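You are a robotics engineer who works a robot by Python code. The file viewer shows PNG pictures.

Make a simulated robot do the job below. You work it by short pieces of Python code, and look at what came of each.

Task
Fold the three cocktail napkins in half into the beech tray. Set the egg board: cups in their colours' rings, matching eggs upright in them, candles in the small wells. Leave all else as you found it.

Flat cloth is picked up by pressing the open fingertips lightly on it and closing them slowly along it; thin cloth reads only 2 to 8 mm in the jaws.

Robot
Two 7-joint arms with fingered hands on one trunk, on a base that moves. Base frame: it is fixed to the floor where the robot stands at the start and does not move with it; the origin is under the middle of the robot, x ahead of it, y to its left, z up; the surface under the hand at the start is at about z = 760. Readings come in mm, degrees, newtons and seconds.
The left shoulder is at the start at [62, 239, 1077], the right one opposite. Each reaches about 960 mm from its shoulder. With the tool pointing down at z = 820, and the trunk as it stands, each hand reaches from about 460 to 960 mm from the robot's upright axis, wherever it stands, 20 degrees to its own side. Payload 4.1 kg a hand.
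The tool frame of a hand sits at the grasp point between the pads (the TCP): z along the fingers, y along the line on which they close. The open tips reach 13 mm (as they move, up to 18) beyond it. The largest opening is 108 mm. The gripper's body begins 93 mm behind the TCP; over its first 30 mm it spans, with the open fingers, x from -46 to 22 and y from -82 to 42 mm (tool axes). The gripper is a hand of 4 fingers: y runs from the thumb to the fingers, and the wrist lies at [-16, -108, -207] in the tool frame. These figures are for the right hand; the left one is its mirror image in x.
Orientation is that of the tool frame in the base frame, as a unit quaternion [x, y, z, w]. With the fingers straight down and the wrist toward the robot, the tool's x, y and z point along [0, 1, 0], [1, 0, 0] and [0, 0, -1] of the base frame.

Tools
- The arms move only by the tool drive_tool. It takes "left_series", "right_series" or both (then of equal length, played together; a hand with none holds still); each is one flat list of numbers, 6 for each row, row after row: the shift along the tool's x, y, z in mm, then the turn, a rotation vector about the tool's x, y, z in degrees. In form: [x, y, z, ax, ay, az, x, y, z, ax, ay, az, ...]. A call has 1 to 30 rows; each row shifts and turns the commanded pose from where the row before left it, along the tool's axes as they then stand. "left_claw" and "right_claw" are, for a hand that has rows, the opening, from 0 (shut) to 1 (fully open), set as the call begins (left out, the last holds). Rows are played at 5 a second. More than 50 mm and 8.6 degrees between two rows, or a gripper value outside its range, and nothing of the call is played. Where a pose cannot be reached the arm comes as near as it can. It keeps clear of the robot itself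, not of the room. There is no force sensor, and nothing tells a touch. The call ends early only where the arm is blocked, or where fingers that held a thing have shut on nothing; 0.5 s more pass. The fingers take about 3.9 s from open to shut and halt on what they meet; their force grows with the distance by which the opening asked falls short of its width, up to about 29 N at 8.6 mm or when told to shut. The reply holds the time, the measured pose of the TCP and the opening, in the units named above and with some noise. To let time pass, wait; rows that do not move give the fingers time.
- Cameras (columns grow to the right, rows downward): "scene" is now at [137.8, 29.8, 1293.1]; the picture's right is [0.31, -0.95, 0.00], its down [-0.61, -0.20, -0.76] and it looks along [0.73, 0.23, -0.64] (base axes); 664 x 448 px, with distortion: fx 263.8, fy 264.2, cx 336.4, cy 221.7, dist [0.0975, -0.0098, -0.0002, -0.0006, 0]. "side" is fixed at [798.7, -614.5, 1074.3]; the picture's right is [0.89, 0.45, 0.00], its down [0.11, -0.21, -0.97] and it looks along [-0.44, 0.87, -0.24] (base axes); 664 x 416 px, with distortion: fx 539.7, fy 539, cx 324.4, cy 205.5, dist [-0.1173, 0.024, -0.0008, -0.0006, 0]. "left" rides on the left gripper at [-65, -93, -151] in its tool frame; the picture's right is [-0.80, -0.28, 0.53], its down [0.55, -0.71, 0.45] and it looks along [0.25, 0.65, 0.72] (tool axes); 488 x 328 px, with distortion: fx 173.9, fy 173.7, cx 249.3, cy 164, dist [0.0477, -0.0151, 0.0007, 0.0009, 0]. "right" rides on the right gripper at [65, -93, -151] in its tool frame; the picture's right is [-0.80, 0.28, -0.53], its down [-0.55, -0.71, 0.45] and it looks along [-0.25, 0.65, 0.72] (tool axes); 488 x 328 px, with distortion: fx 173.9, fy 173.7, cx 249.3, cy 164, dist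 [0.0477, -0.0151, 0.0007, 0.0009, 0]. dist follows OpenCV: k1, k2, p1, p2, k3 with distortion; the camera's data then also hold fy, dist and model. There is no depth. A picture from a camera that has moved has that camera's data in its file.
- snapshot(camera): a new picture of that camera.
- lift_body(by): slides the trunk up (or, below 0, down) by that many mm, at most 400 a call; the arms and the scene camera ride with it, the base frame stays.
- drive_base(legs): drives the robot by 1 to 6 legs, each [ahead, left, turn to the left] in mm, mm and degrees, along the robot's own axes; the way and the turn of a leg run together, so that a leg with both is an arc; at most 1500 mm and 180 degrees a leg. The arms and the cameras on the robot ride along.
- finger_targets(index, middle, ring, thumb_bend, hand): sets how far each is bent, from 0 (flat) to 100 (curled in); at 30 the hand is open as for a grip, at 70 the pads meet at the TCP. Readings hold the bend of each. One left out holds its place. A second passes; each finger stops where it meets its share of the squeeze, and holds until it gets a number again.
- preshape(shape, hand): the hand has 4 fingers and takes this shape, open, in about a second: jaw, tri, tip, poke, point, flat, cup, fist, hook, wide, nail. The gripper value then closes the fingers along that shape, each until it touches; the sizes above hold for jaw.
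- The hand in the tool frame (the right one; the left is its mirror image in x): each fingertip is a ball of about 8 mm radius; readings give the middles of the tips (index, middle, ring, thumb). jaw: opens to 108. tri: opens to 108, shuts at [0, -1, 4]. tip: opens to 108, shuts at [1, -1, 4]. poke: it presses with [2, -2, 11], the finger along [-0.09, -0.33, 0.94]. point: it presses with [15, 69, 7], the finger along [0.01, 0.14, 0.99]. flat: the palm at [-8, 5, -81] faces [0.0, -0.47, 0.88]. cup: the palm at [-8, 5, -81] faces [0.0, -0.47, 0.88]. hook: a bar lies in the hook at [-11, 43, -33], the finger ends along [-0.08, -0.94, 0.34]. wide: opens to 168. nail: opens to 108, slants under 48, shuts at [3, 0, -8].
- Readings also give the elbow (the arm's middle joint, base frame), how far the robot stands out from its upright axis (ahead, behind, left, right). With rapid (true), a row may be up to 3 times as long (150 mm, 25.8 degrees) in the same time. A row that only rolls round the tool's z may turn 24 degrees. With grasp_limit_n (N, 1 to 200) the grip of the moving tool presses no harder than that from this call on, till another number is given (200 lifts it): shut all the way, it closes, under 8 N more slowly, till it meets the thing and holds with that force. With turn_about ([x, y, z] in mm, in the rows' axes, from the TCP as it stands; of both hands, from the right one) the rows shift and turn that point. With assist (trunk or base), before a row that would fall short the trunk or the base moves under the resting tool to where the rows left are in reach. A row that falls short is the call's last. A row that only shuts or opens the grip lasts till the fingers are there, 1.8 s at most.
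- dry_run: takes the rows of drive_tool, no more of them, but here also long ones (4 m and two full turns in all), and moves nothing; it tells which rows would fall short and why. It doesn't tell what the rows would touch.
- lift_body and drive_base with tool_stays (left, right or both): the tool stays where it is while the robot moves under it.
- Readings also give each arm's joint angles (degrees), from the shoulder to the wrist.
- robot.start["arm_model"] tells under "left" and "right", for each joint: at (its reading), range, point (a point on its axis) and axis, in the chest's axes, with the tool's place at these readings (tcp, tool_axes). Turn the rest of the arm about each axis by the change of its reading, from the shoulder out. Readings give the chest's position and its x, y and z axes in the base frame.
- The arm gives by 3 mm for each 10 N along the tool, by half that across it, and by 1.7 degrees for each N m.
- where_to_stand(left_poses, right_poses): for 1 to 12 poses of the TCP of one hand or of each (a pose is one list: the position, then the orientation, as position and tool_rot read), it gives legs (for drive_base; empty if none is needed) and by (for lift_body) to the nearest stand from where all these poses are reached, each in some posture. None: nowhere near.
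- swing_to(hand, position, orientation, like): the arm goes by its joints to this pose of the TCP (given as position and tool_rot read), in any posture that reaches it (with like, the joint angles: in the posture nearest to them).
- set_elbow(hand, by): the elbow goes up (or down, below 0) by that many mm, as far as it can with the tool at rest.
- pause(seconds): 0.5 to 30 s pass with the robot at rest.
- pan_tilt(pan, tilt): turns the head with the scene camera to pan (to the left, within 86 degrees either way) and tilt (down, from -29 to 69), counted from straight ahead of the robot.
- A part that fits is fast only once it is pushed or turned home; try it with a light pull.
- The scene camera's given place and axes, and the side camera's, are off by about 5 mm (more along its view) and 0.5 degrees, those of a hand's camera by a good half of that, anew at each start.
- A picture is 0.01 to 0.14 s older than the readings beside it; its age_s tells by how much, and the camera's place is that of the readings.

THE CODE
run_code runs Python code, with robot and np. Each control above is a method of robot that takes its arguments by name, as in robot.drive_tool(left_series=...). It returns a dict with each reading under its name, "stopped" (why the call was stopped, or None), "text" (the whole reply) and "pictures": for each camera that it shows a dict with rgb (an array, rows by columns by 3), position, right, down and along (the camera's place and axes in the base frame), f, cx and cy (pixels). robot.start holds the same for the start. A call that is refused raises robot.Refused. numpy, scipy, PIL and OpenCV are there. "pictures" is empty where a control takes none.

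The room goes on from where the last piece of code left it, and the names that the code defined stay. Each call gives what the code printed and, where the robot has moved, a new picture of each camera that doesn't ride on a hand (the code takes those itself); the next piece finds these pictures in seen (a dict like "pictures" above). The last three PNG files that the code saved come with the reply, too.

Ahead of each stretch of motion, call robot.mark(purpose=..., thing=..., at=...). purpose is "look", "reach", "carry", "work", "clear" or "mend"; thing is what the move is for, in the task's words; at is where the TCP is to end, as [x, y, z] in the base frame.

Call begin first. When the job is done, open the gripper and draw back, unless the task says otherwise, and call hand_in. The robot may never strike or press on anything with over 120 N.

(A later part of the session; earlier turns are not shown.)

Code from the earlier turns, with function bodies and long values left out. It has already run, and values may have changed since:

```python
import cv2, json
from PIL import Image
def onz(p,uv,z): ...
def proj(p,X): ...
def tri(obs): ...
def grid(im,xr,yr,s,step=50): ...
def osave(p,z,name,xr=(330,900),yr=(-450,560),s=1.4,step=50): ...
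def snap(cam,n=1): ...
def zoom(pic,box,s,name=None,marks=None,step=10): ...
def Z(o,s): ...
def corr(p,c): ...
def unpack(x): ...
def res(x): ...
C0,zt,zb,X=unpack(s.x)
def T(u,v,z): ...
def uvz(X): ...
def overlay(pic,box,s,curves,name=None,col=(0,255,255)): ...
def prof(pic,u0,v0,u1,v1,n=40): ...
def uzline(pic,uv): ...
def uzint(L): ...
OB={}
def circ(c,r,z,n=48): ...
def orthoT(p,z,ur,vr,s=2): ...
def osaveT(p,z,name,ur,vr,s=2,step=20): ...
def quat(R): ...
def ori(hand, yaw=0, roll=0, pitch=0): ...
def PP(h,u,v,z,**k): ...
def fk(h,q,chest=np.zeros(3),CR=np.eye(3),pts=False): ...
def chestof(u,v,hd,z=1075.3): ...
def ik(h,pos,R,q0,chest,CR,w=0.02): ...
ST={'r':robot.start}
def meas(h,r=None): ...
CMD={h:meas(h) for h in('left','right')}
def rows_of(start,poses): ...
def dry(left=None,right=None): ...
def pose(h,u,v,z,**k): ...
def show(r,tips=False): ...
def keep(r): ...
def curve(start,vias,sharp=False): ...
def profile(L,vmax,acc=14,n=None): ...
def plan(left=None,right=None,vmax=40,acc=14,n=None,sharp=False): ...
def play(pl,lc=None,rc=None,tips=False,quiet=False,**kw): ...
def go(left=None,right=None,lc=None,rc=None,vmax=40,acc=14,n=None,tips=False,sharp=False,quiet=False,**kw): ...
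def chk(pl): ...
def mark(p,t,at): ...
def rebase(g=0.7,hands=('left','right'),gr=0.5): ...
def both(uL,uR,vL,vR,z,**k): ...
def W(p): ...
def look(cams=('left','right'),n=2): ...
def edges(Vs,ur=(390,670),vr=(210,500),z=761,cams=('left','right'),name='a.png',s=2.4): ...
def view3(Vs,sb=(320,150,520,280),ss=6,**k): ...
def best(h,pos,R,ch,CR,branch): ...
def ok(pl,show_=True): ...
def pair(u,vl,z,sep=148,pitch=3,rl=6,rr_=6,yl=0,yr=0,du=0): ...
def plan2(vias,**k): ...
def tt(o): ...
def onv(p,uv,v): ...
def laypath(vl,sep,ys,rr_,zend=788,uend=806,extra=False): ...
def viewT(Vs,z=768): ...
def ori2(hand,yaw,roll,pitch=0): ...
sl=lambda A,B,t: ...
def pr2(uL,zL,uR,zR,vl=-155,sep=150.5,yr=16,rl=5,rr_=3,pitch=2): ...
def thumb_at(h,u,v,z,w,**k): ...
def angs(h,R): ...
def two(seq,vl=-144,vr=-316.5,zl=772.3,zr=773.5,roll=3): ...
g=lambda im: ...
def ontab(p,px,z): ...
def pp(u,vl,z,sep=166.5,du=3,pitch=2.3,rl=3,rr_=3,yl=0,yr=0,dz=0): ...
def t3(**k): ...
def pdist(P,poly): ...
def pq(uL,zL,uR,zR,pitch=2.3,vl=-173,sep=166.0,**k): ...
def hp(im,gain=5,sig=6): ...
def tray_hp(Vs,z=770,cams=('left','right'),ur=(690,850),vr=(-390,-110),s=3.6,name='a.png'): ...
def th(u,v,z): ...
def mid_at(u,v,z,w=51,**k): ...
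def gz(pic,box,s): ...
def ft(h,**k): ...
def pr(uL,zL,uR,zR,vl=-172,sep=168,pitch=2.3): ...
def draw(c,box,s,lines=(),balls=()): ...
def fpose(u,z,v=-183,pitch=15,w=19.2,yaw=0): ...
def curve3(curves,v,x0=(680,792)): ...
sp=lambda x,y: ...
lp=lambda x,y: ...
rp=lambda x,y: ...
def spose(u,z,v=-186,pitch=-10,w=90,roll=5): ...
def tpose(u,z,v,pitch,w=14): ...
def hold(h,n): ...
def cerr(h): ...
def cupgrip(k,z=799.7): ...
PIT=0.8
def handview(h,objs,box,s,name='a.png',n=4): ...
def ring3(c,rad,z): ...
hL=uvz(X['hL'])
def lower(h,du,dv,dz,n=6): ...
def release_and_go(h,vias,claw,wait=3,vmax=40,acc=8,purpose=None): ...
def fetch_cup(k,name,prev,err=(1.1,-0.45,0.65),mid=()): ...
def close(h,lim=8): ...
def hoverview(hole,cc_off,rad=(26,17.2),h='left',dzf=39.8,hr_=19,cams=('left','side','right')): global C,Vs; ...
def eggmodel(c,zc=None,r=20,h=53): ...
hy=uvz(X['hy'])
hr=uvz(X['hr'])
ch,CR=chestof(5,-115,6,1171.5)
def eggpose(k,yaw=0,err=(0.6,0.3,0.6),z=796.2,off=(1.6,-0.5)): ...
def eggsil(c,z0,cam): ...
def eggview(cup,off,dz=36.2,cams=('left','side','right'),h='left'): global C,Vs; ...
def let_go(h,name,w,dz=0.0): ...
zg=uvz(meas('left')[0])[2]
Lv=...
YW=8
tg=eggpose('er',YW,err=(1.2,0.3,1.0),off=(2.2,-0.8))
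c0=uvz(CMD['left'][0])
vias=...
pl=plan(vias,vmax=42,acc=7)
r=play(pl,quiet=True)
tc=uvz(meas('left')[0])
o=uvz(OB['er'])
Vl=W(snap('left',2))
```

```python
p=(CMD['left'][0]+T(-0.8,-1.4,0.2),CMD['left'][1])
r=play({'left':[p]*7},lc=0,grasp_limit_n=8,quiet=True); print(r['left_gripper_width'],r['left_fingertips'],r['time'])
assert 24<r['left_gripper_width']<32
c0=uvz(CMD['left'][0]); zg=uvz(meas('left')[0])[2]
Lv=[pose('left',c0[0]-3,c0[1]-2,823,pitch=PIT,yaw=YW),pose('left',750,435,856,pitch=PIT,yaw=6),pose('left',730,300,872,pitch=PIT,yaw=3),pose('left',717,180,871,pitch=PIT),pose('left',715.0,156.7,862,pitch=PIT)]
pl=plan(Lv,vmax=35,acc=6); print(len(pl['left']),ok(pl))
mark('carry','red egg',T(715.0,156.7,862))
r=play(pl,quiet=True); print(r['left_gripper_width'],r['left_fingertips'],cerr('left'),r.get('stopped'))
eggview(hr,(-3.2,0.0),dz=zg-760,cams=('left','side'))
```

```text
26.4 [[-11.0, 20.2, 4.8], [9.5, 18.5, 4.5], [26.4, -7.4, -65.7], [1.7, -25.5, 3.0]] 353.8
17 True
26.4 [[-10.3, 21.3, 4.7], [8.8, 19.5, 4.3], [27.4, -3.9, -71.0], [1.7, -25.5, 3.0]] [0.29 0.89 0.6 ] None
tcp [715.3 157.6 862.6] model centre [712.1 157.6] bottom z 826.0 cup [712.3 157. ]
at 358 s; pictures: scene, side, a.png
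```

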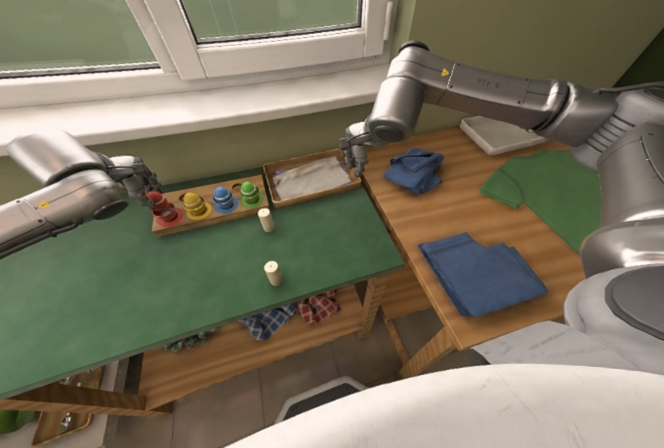

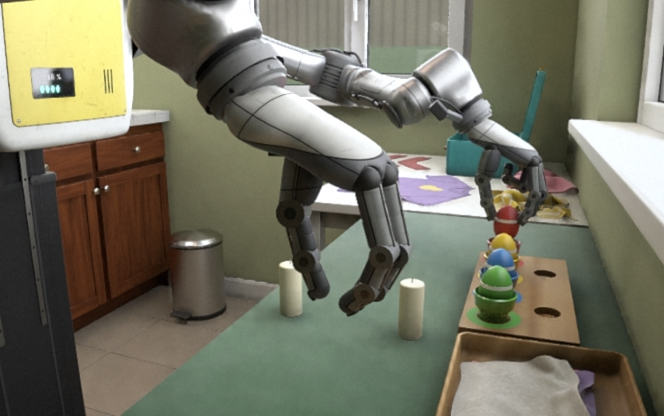

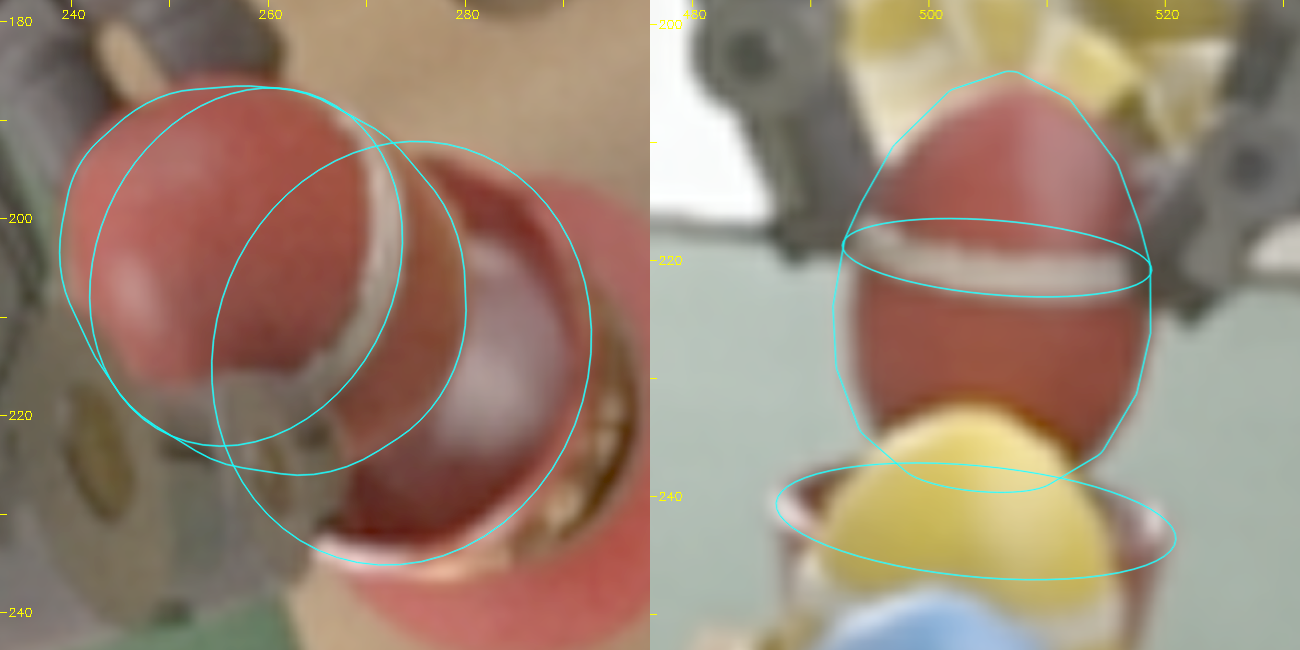

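```python
mark('carry','red egg',CMD['left'][0]+T(-0.9,-0.2,-25.6))
r=play({'left':lower('left',-0.9,-0.2,-25.6,n=8)},quiet=True); print(r['left_gripper_width'],r['left_fingertips'],cerr('left'),r.get('stopped'))
eggview(hr,(-2.8,-0.2),dz=zg-760+0.6,cams=('left','side'))
for P_ in((615,-87,823),(450.5,-79,823),(776,-23,840),(776,121,840)):
    for yw in(0,-20,-40):
        q,e=ik('left',*pose('left',*P_,pitch=1.5,yaw=yw),np.array([60,35,-70,110,25,-80,80.]),ch,CR); pts_=fk('left',q,ch,CR,pts=True)[2]; print(P_,yw,q.round(0),round(e,2),'elbow',uvz(pts_[3]).round(0),'wrist',uvz(pts_[5]).round(0))
```

```text
26.4 [[-10.3, 21.3, 4.7], [8.8, 19.5, 4.3], [27.4, -3.9, -71.0], [1.7, -25.5, 3.0]] [-0.42  1.06  0.2 ] None
tcp [713.7 157.6 836.6] model centre [710.9 157.4] bottom z 799.4 cup [712.3 157. ]
(615, -87, 823) 0 [ 54.  33. -73. 112.  22. -88.  88.] 0.0 elbow [ 406.  255. 1002.] wrist [ 501.  -71. 1027.]
(615, -87, 823) -20 [ 56.  39. -74. 114.  27. -71.  72.] 0.0 elbow [ 401.  289. 1025.] wrist [ 514.  -33. 1027.]
(615, -87, 823) -40 [ 58.  43. -76. 113.  36. -55.  52.] 0.01 elbow [ 402.  310. 1053.] wrist [ 538.   -2. 1027.]
(450.5, -79, 823) 0 [  45.   32.  -81.  137.   10. -109.   97.] 0.01 elbow [362. 266. 948.] wrist [ 337.  -63. 1027.]
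(450.5, -79, 823) -20 [ 47.  40. -82. 139.  12. -90.  83.] 0.01 elbow [361. 311. 982.] wrist [ 349.  -25. 1027.]
(450.5, -79, 823) -40 [ 49.  47. -83. 138.  17. -71.  67.] 0.01 elbow [ 358.  346. 1017.] wrist [ 374.    6. 1027.]
(776, -23, 840) 0 [ 62.  33. -69.  85.  34. -68.  71.] 0.01 elbow [ 432.  245. 1050.] wrist [ 662.   -7. 1044.]
(776, -23, 840) -20 [ 63.  37. -69.  85.  44. -55.  50.] 0.01 elbow [ 428.  268. 1064.] wrist [ 675.   31. 1044.]
(776, -23, 840) -40 [ 62.  38. -64.  82.  61. -49.  18.] 0.03 elbow [ 427.  270. 1063.] wrist [ 699.   62. 1044.]
(776, 121, 840) 0 [ 57.  48. -66.  89.  39. -59.  63.] 0.01 elbow [ 388.  339. 1067.] wrist [ 662.  137. 1044.]
(776, 121, 840) -20 [ 58.  51. -66.  88.  53. -48.  37.] 0.02 elbow [ 383.  352. 1081.] wrist [ 675.  175. 1044.]
(776, 121, 840) -40 [ 54.  47. -52.  81.  71. -52.  -1.] 0.04 elbow [ 383.  340. 1055.] wrist [ 699.  206. 1044.]
at 360 s; pictures: scene, side, a.png
```

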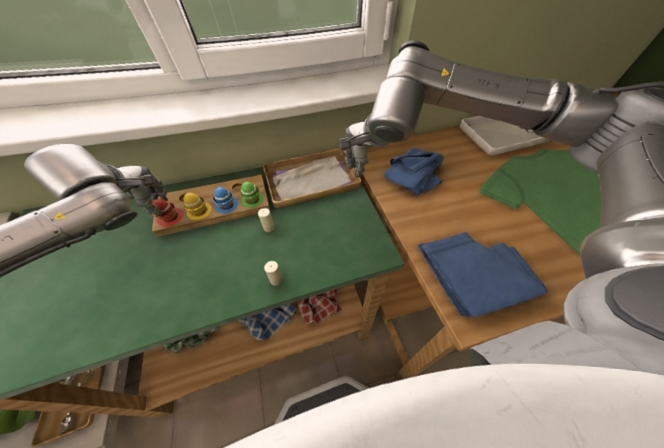

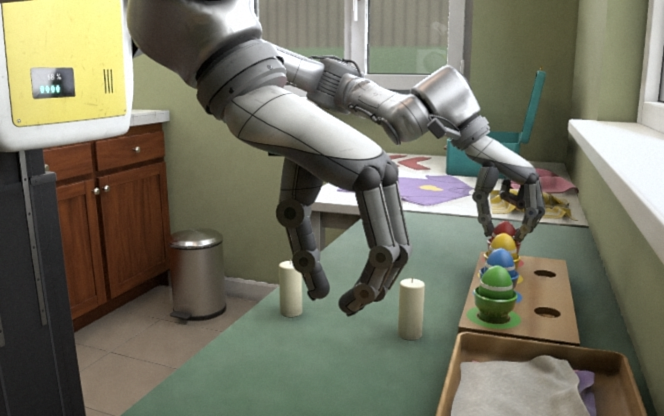

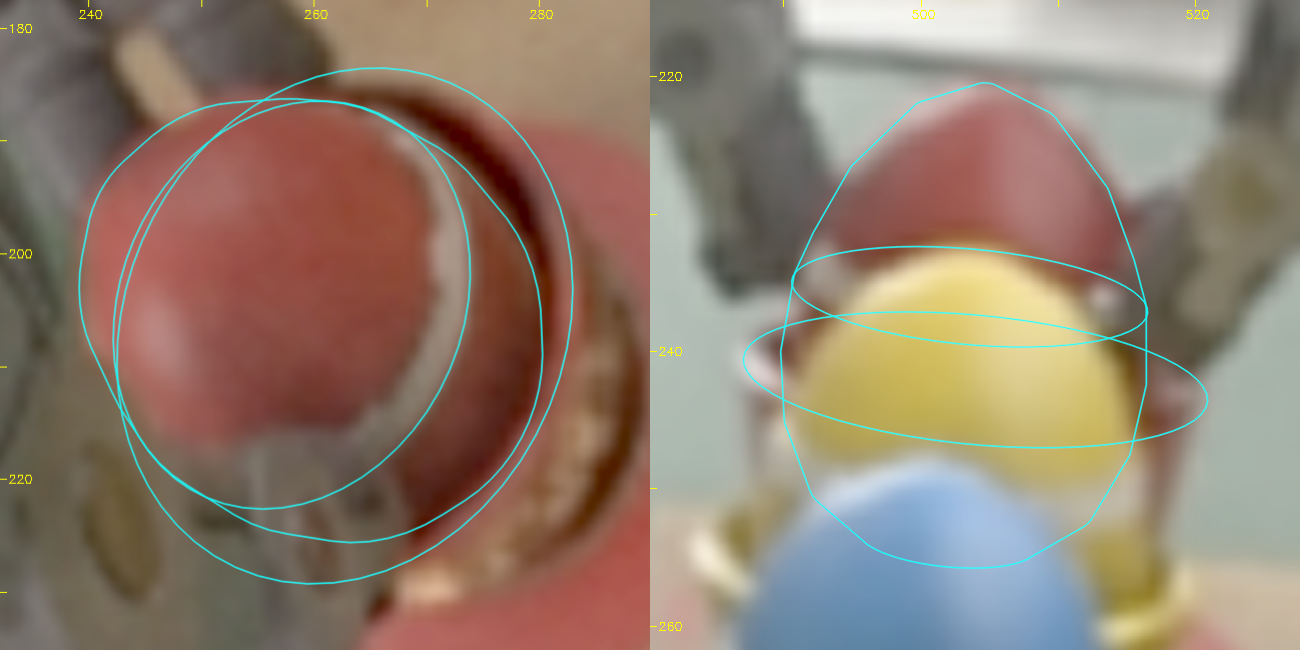

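```python
PC=1.5
def candsil(c,z0): 
    return [ring3(c,14.75,z0),ring3(c,14.75,z0+69)]
o=uvz(OB['kF']); tg=np.array([o[0]+2.4,o[1]-0.3,822.7])-np.array([-0.4,0.0,0.3]); c0=uvz(CMD['left'][0])
let_go('left','red egg',54)
vias=[pose('left',c0[0],c0[1],c0[2]+34,pitch=PIT),pose('left',698,120,886,pitch=PC),pose('left',640,-35,884,pitch=PC,yaw=-6),pose('left',tg[0]+1,tg[1]+3,864,pitch=PC,yaw=-10),pose('left',tg[0],tg[1],842,pitch=PC,yaw=-10),pose('left',*tg,pitch=PC,yaw=-10)]
pl=plan(vias,vmax=36,acc=6); print(len(pl['left']))
assert ok(pl)
mark('reach','candle',T(*tg))
r=play({'left':pl['left']},quiet=True); tc=uvz(meas('left')[0]); print(tc,cerr('left'),r.get('stopped'))
Vs=look(('left','side','right'),3); C={c:W(Vs[c]) for c in Vs}
Image.fromarray(np.hstack([overlay(C['left'],(215,160,305,250),7,candsil(o,760)),overlay(C['side'],(365,255,455,345),7,candsil(o,760)),overlay(C['right'],(0,70,90,160),7,candsil(o,760))])).save('a.png')
overlay(C['side'],(455,215,555,330),8,sum([eggsil(uvz(X[k]),800.1,C['side']) for k in('hg','hb','hy','hr')],[]),'b.png')
```

```text
open 52.4 362.0
16
[616.91 -86.76 822.5 ] [-0.46  0.17  0.1 ] None
at 366 s; pictures: scene, side, a.png, b.png
```

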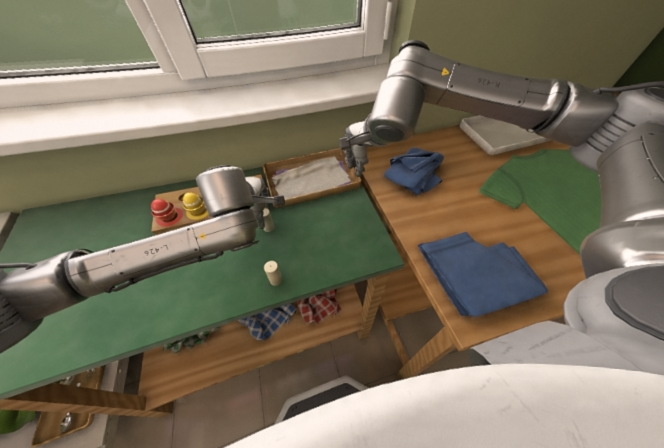

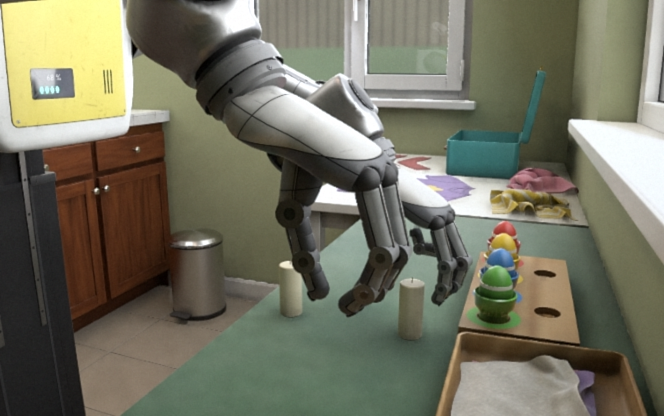

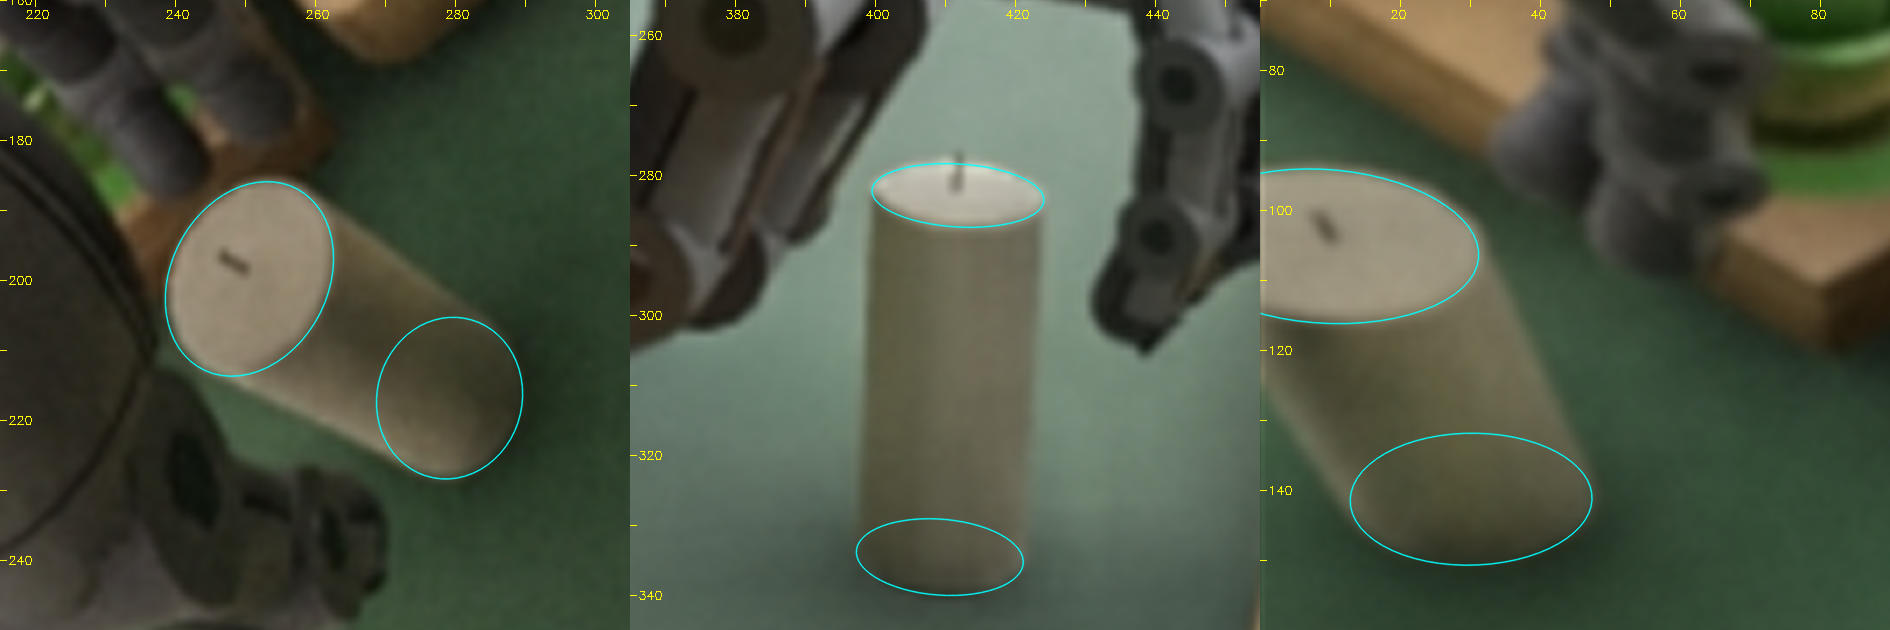

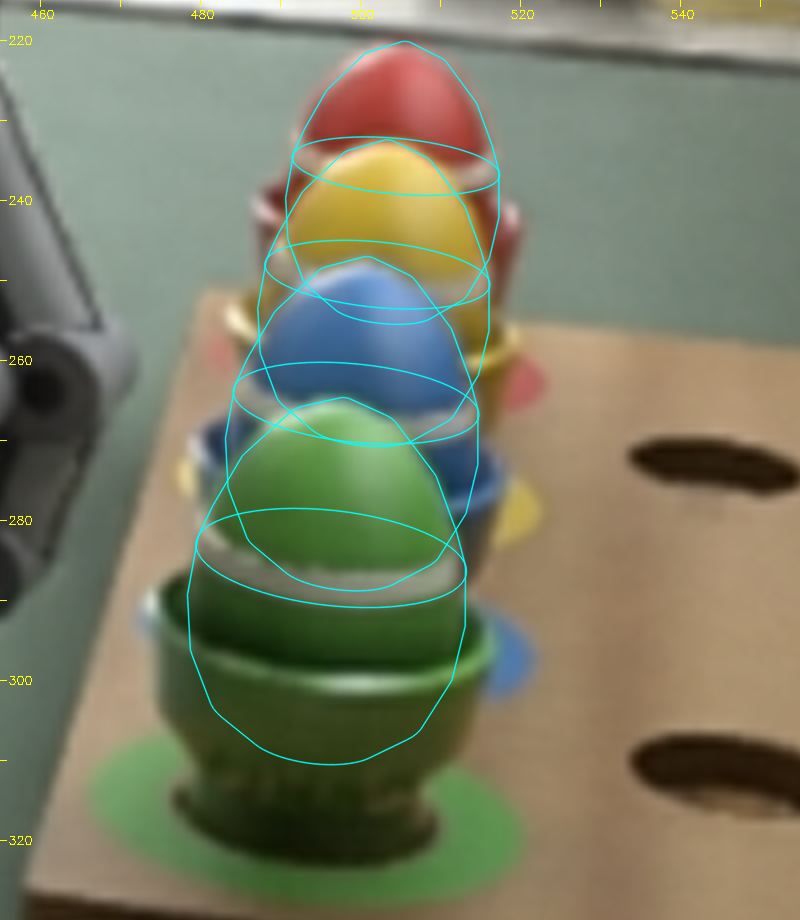

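```python
r=close('left')
Vs=look(('left','side','right'),3); C={c:W(Vs[c]) for c in Vs}
Image.fromarray(np.hstack([overlay(C['left'],(215,160,305,250),7,candsil(o,760)),overlay(C['side'],(365,255,455,345),7,candsil(o,760)),overlay(C['right'],(0,70,90,160),7,candsil(o,760))])).save('a.png')
```

```text
grip 19.2 [[-10.1, 16.9, 5.2], [9.7, 14.9, 4.1], [26.5, -7.7, -64.1], [1.3, -23.3, 2.9]] 367.5
at 368 s; pictures: scene, side, a.png
```

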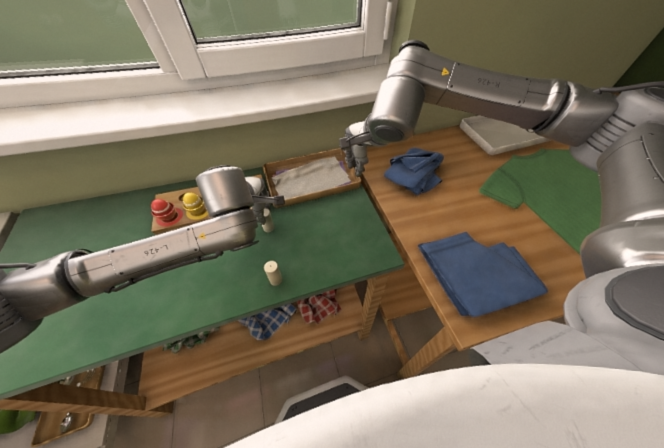

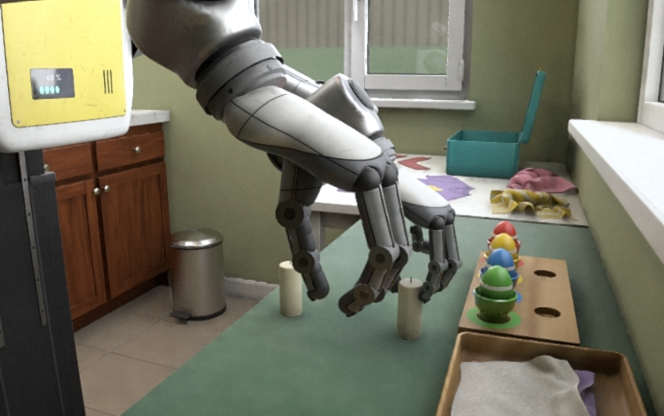

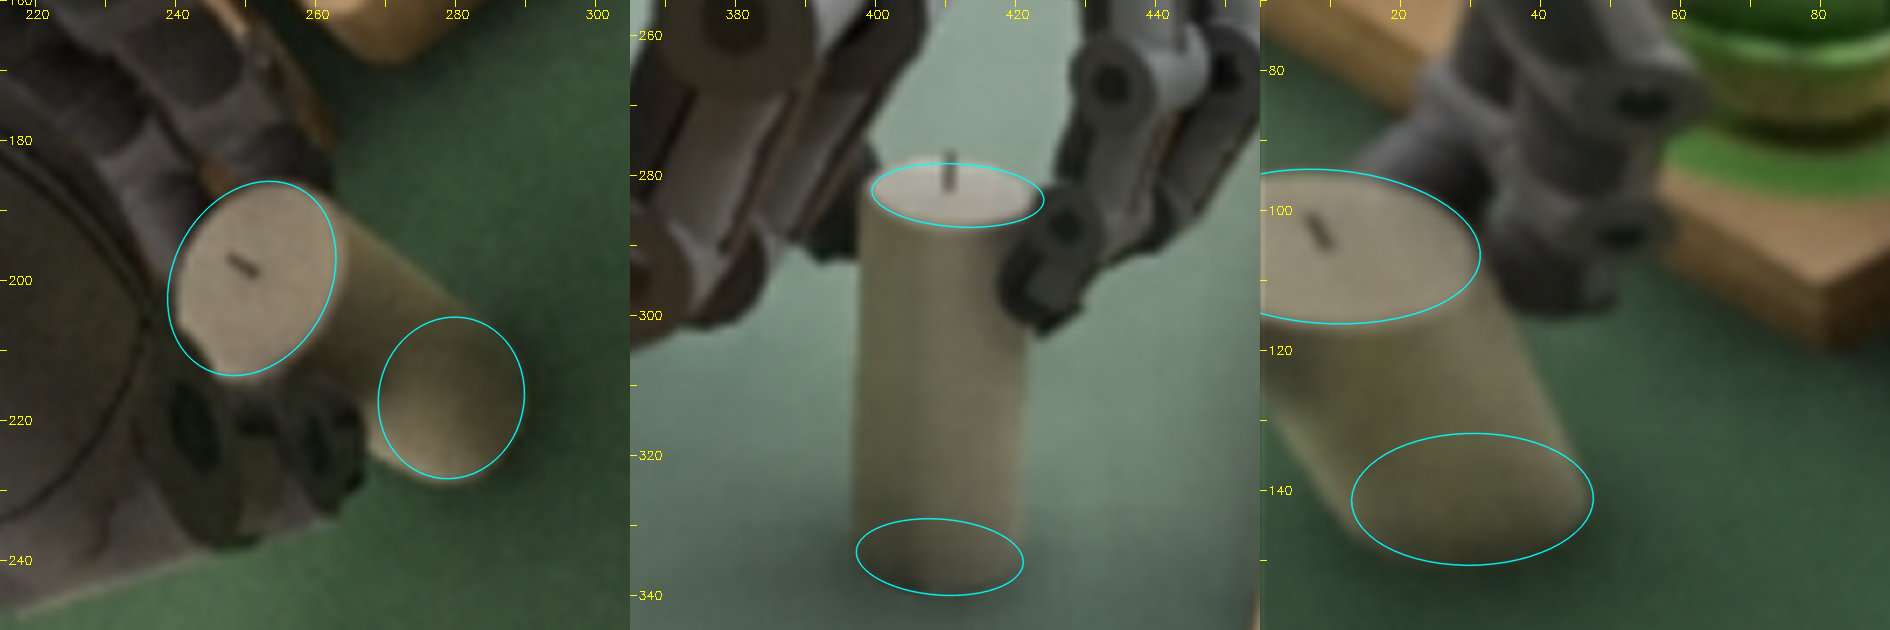

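```python
import inspect
print(uvz(OB['kN']), {k:np.round(uvz(v),1).tolist() for k,v in OB.items()})
P=look(('left','side','scene'),2)
Image.fromarray(cv2.resize(P['left']['rgb'],None,fx=2.5,fy=2.5,interpolation=cv2.INTER_CUBIC)).save('l.png')
Image.fromarray(cv2.resize(P['side']['rgb'],None,fx=2,fy=2,interpolation=cv2.INTER_CUBIC)).save('s.png')
Image.fromarray(cv2.resize(P['scene']['rgb'],None,fx=2,fy=2,interpolation=cv2.INTER_CUBIC)).save('c.png')
print(P['left']['r']['text'])
```

```text
[450.46 -79.02 829.31] {'eg': [478.1, 215.2, 784.6], 'ey': [578.8, 209.6, 784.9], 'eb': [680.9, 445.9, 785.1], 'er': [767.6, 484.2, 785.2], 'cr': [687.5, 299.7, 801.8], 'cb': [772.0, 252.7, 801.0], 'cg': [765.8, 337.6, 801.3], 'cy': [743.9, 412.8, 801.4], 'kF': [614.6, -86.6, 829.1], 'kN': [450.5, -79.0, 829.3]}
taken
at 368 s; pictures: l.png, s.png, c.png
```

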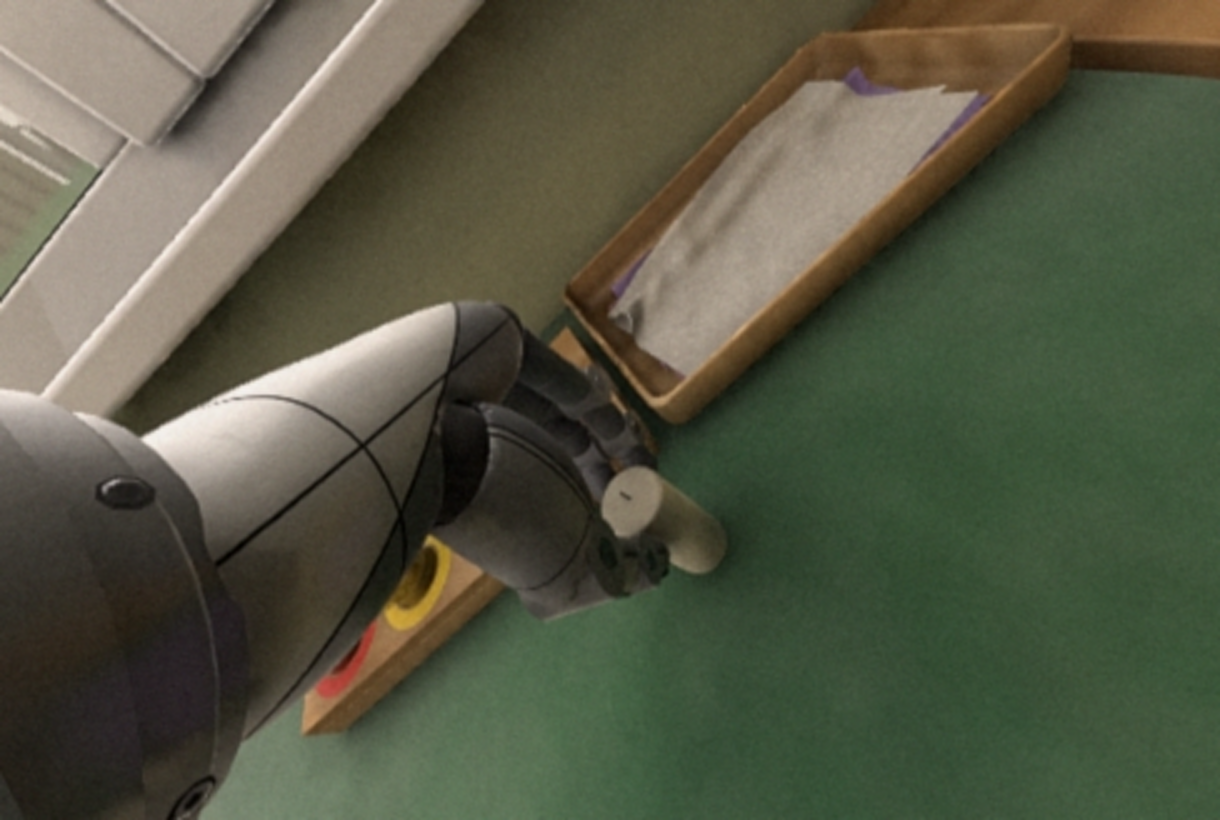

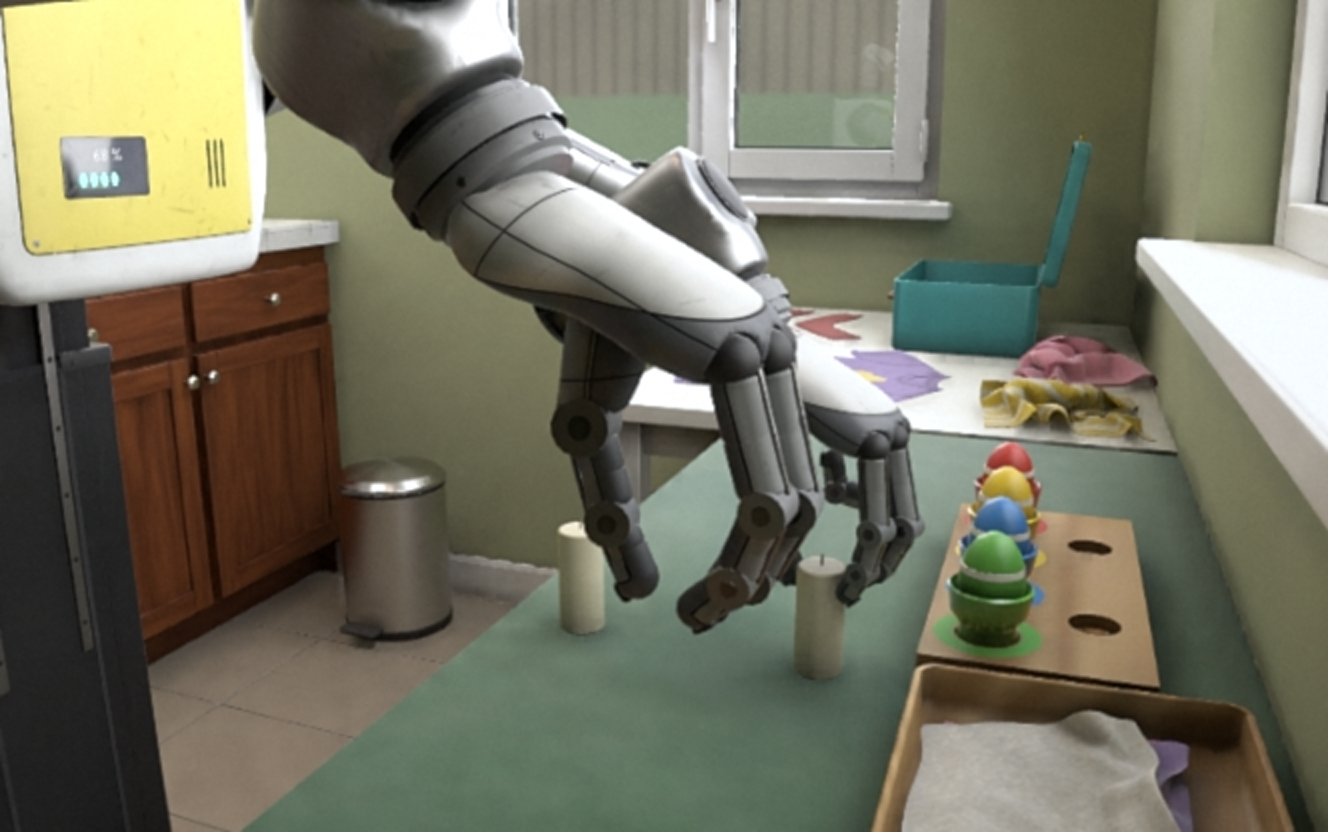

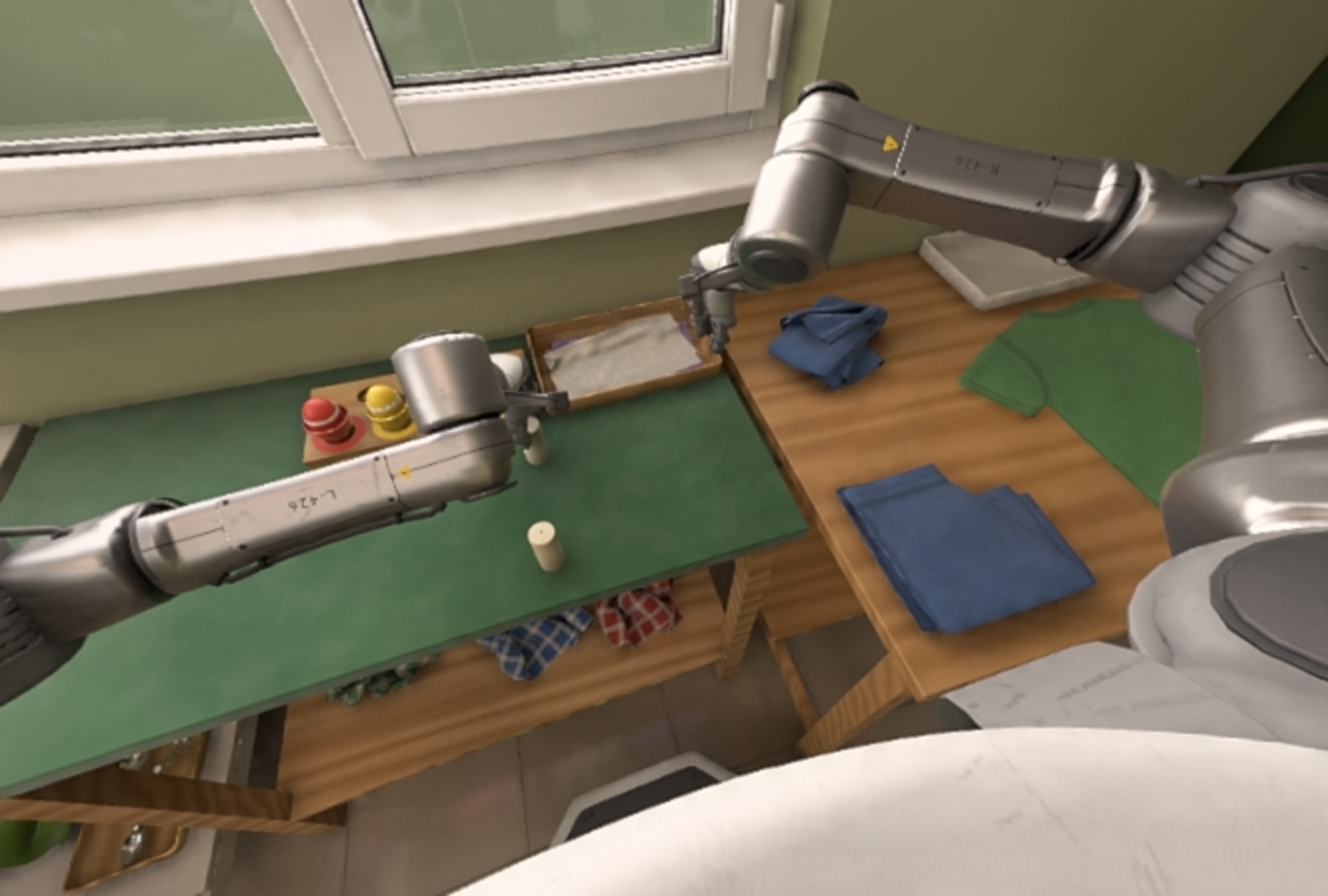

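```python
eggs_=[(712.2,v_) for v_ in(-59.7,12.5,84.7,157)]
def candclear(pl,h='left',off=(-3.3,0),dzb=62.5):
    seq=[CMD[h]]+pl[h]; worst=1e9
    for (p0,R0_),(p1,R1_) in zip(seq[:-1],seq[1:]):
        for f in np.linspace(0,1,6):
            q=uvz(p0*(1-f)+p1*f); c=q[:2]+off; zb=q[2]-dzb
            for e in eggs_:
                dr=np.hypot(*(c-e))-14.75
                # egg as sphere-ish cap + cup rim
                pts=[(0,854.5),(8,852),(13,846),(17,837),(19,826),(26,819.3),(26,805)]
                d=min(np.hypot(max(dr-r_,0),max(zb-z_,0)) for r_,z_ in pts)
                worst=min(worst,d)
    return worst
PC=1.5
tgt=np.array([hL[0]+3.1,hL[1],855.5])
vi=[pose('left',617,-86.8,845,yaw=-10,pitch=PC),pose('left',635,-25,905,yaw=-8,pitch=PC),pose('left',682,90,932,yaw=-2,pitch=PC),pose('left',724,tgt[1],926,yaw=0,pitch=PC),
    pose('left',751,tgt[1],884,yaw=0,pitch=PC),pose('left',765,tgt[1],862,yaw=0,pitch=PC),pose('left',*tgt,yaw=0,pitch=PC)]
pl=plan(left=vi,vmax=34,acc=7)
print(len(pl['left']),ok(pl),candclear(pl))
print(np.array([uvz(p[0]) for p in pl['left']]).round(1))
print(ST['r']['left_fingertips'])
```

```text
16 True 10.221591025925084
[[617.2 -86.9 827.3]
 [617.  -86.9 839. ]
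 [617.8 -83.8 857.3]
 [622.1 -68.3 877.1]
 [629.4 -42.8 895.9]
 [638.7 -13.5 909.6]
 [648.4  17.2 919.5]
 [659.6  48.1 926.9]
 [674.1  78.2 931.4]
 [695.3 104.1 931.2]
 [723.4 121.  926.2]
 [742.3 121.  900.6]
 [754.4 121.  878. ]
 [764.5 121.  862.4]
 [774.9 121.  856.9]
 [779.5 121.  855.5]]
[[-10.1, 16.9, 5.2], [9.7, 14.9, 4.1], [26.5, -7.7, -64.1], [1.3, -23.3, 2.9]]
at 368 s; pictures: scene, side
```

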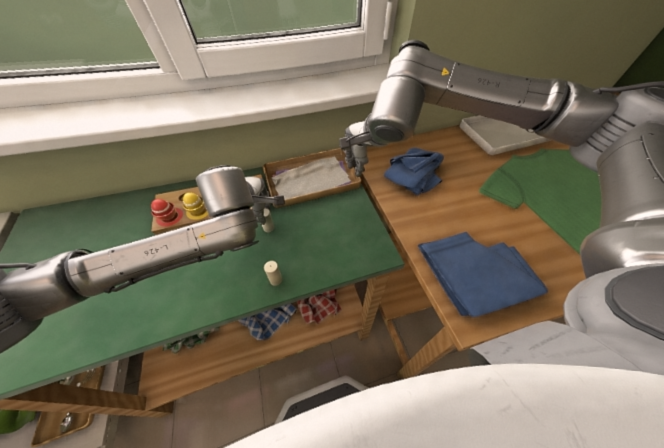

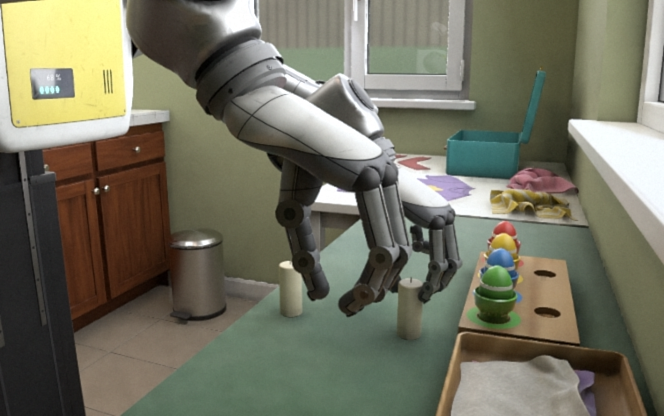

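```python
vi=[pose('left',617,-86.8,845,yaw=-10,pitch=PC),pose('left',632,-20,905,yaw=-8,pitch=PC),pose('left',672,92,933,yaw=-2,pitch=PC),pose('left',712,tgt[1],933,yaw=0,pitch=PC),pose('left',740,tgt[1],913,yaw=0,pitch=PC),
    pose('left',754,tgt[1],884,yaw=0,pitch=PC),pose('left',766,tgt[1],863,yaw=0,pitch=PC),pose('left',*tgt,yaw=0,pitch=PC)]
pl=plan(left=vi,vmax=32,acc=6)
print(len(pl['left']),candclear(pl))
def candview(hole,off=(-3.3,0),dzb=62.5,h='left',cams=('left','side'),n=4):
    global Vs,C
    Vs=look(cams,n); C={c:W(Vs[c]) for c in Vs}
    tc=uvz(meas(h)[0]); cc=tc[:2]+np.array(off); z0=tc[2]-dzb
    objs=candsil(cc,z0)+[ring3(hole,16,787.35)]; ims=[];ims2=[]
    for c in cams:
        P_=np.vstack([proj(C[c],o_) for o_ in objs]); m=(P_.min(0)+P_.max(0))/2; half=(P_.max(0)-P_.min(0)).max()/2+8
        bx=(m[0]-half,m[1]-half,m[0]+half,m[1]+half)
        ims.append(cv2.resize(g(overlay(C[c],bx,800/(2*half),objs)),(800,800)))
        ims2.append(cv2.resize(g(overlay(C[c],bx,800/(2*half),[])),(800,800)))
    Image.fromarray(np.hstack(ims)).save('a.png');Image.fromarray(np.hstack(ims2)).save('b.png'); print('tcp',tc.round(1),'model centre',cc.round(1),'bottom z',round(z0,1),'hole',np.round(hole[:2],1))
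if ok(pl):
    mark('carry','candle',vi[-1][0])
    r=play(pl,tips=True)
    candview(hL)
```

```text
18 12.10994302613864
left uvz [779.46 121.39 856.1 ] err [-0.06  0.35  0.6 ] rot [ 0.24 -0.14 -0.16] w 19.2 bend [62.0, 65.0, 100.0, 60.0] elbow [ 388.  343. 1059.] q [ 56.  48. -61.  92.  38. -64.  60.]
   tips [[-9.1, 16.9, 4.5], [9.6, 13.8, 3.6], [28.5, -4.3, -70.2], [1.3, -23.3, 2.9]] 
   -> [[796.5, 112.3, 852.0], [793.4, 131.0, 852.9], [773.2, 149.6, 926.3], [756.3, 122.8, 852.5]]
right uvz [ 609.8 -340.   919.5] err [-0.2 -0.  -0.5] rot [-0.23 -0.29 -0.41] w 14.4 bend [64.0, 64.0, 64.0, 64.0] elbow [ 329. -645. 1120.] q [  53.   65.  -47.  114. -130.   77. -121.]
   tips [[9.2, 14.7, 5.8], [-9.2, 14.9, 4.8], [-27.5, 16.0, 0.9], [0.3, -16.5, 3.3]] 
   -> [[624.7, -330.9, 914.0], [624.7, -349.3, 915.1], [625.6, -367.6, 919.1], [593.4, -339.6, 915.8]]
t 371.6 base [16.7, -113.7, 6.0] chest [24.9, -108.1, 1172.1]
tcp [779.5 121.4 856.1] model centre [776.2 121.4] bottom z 793.6 hole [776.4 121. ]
at 372 s; pictures: scene, side, a.png, b.png
```

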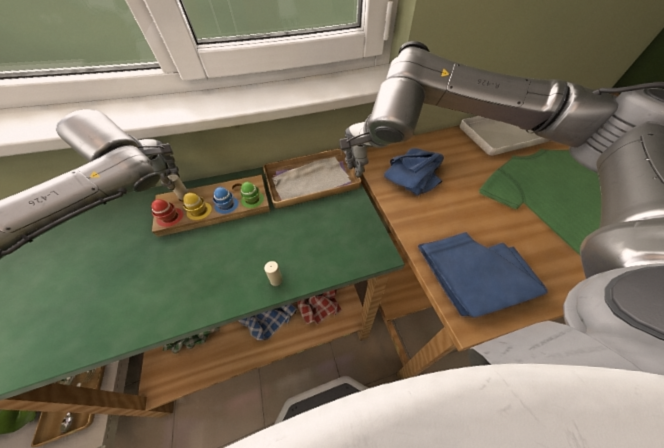

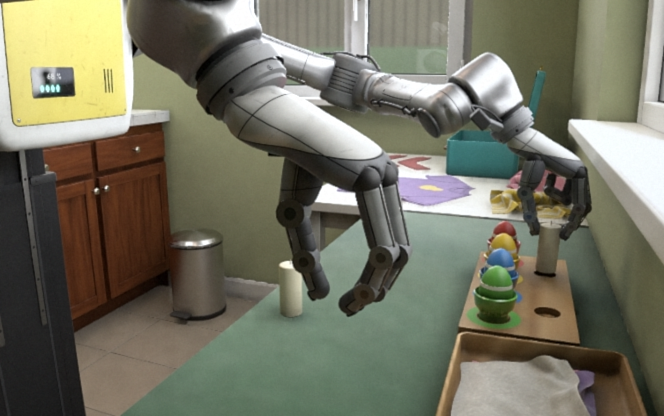

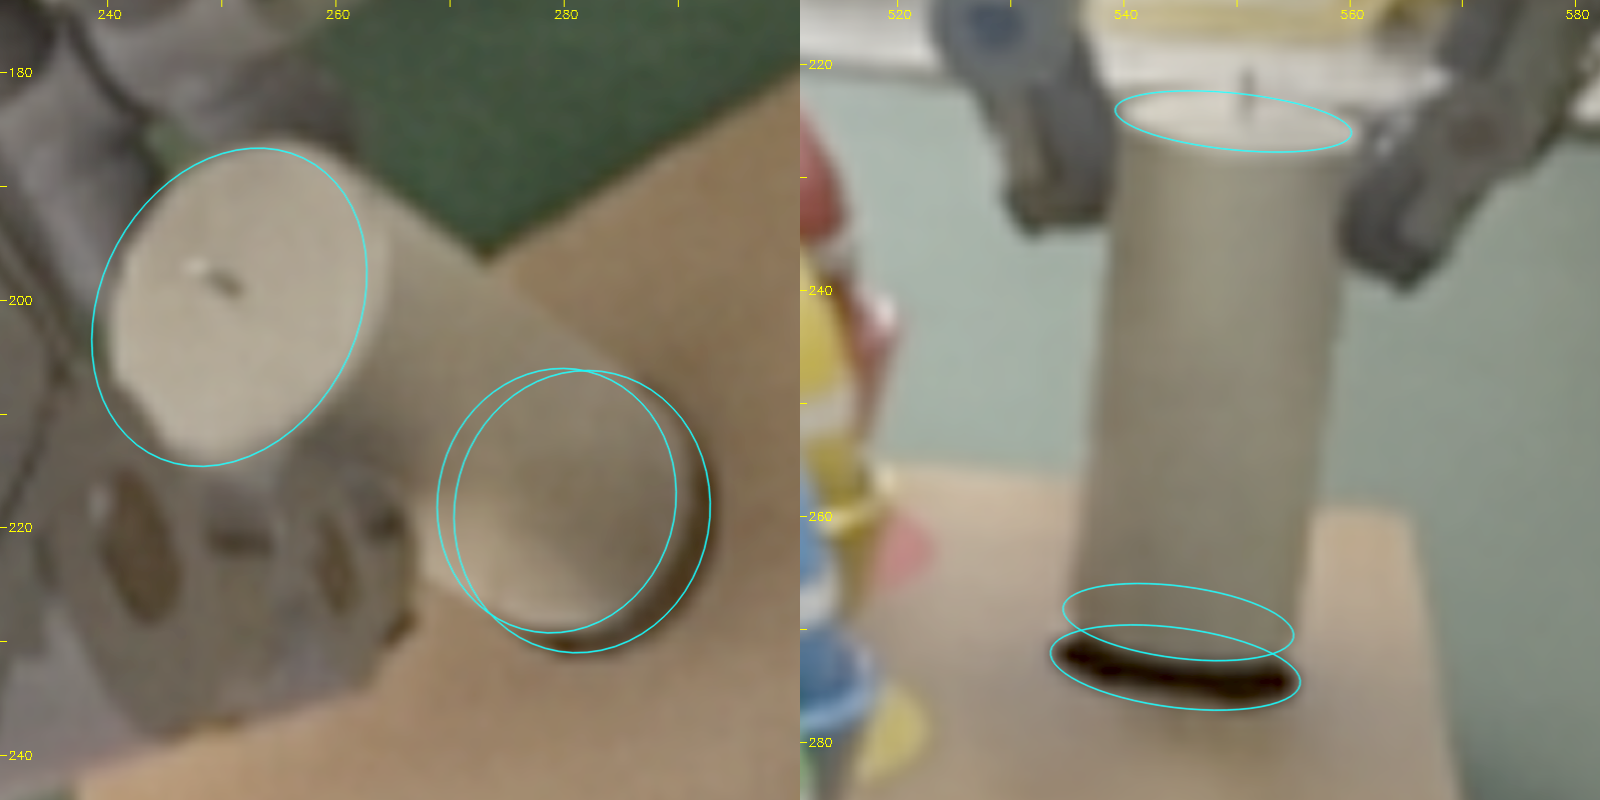

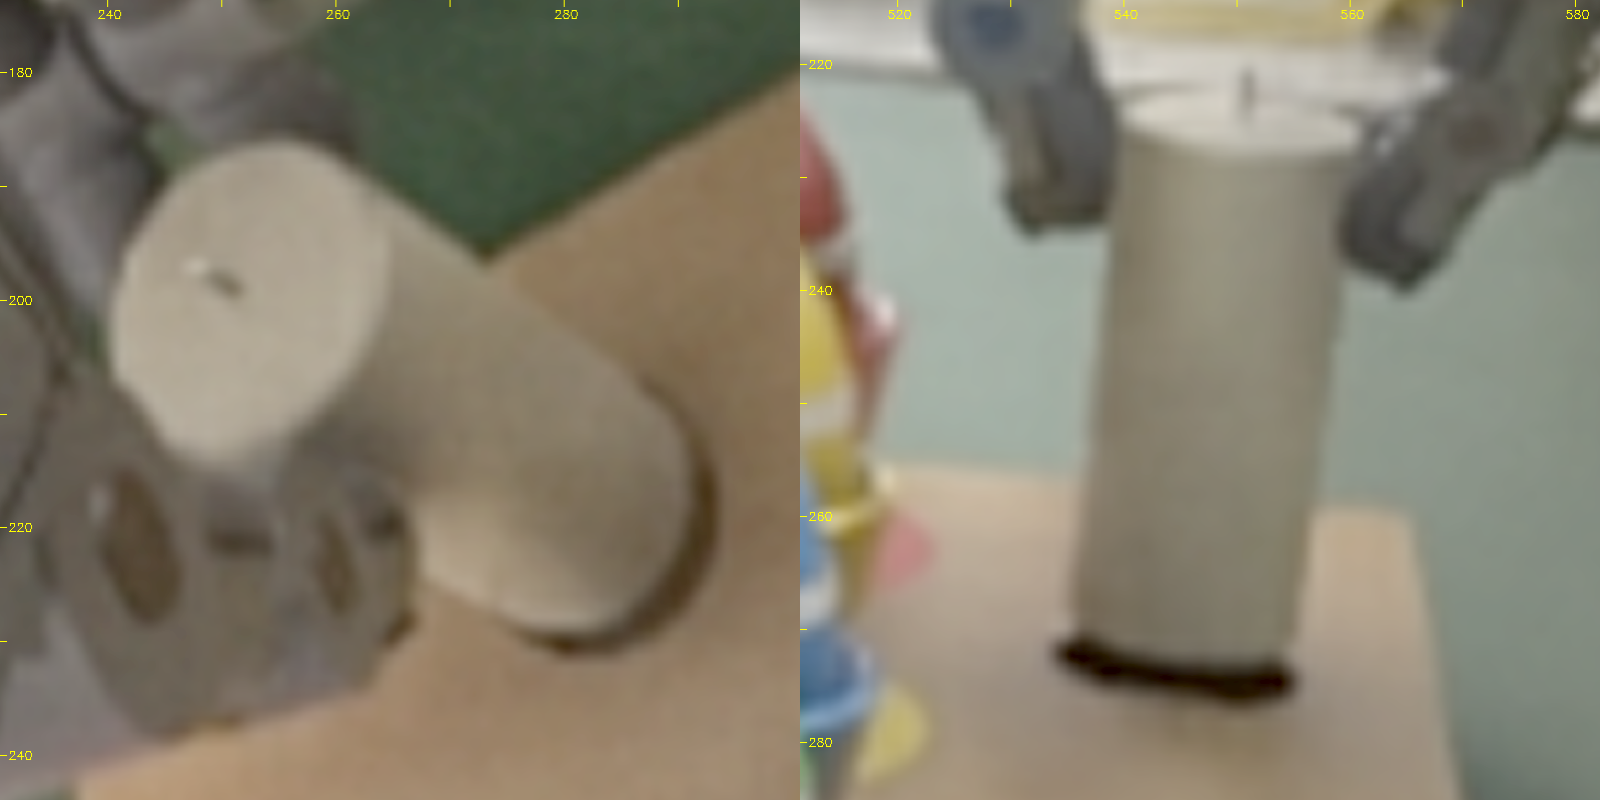

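```python
mark('carry','candle',T(tgt[0]-0.3,tgt[1],840))
r=play({'left':lower('left',-0.3,-0.1,840.0-855.5,n=6)},tips=True)
candview(hL)
```

```text
left uvz [779.24 121.21 840.7 ] err [0.02 0.27 0.7 ] rot [ 0.24 -0.14 -0.16] w 19.2 bend [62.0, 65.0, 100.0, 60.0] elbow [ 387.  340. 1050.] q [ 55.  47. -61.  90.  37. -63.  60.]
   tips [[-9.1, 16.9, 4.5], [9.6, 13.8, 3.6], [28.5, -4.3, -70.2], [1.3, -23.3, 2.9]] 
   -> [[796.2, 112.1, 836.6], [793.2, 130.8, 837.5], [773.0, 149.4, 910.9], [756.0, 122.6, 837.1]]
right uvz [ 609.79 -340.1   919.6 ] err [-0.21 -0.1  -0.4 ] rot [-0.23 -0.29 -0.41] w 14.4 bend [64.0, 64.0, 64.0, 64.0] elbow [ 329. -645. 1120.] q [  53.   65.  -47.  114. -130.   77. -121.]
   tips [[9.2, 14.7, 5.8], [-9.2, 14.9, 4.8], [-27.5, 16.0, 0.9], [0.3, -16.5, 3.3]] 
   -> [[624.7, -331.0, 914.1], [624.7, -349.4, 915.2], [625.6, -367.7, 919.2], [593.4, -339.7, 915.9]]
t 373.3 base [16.7, -113.7, 6.0] chest [24.7, -108.2, 1172.1]
tcp [779.2 121.2 840.7] model centre [775.9 121.2] bottom z 778.2 hole [776.4 121. ]
at 373 s; pictures: scene, side, a.png, b.png
```

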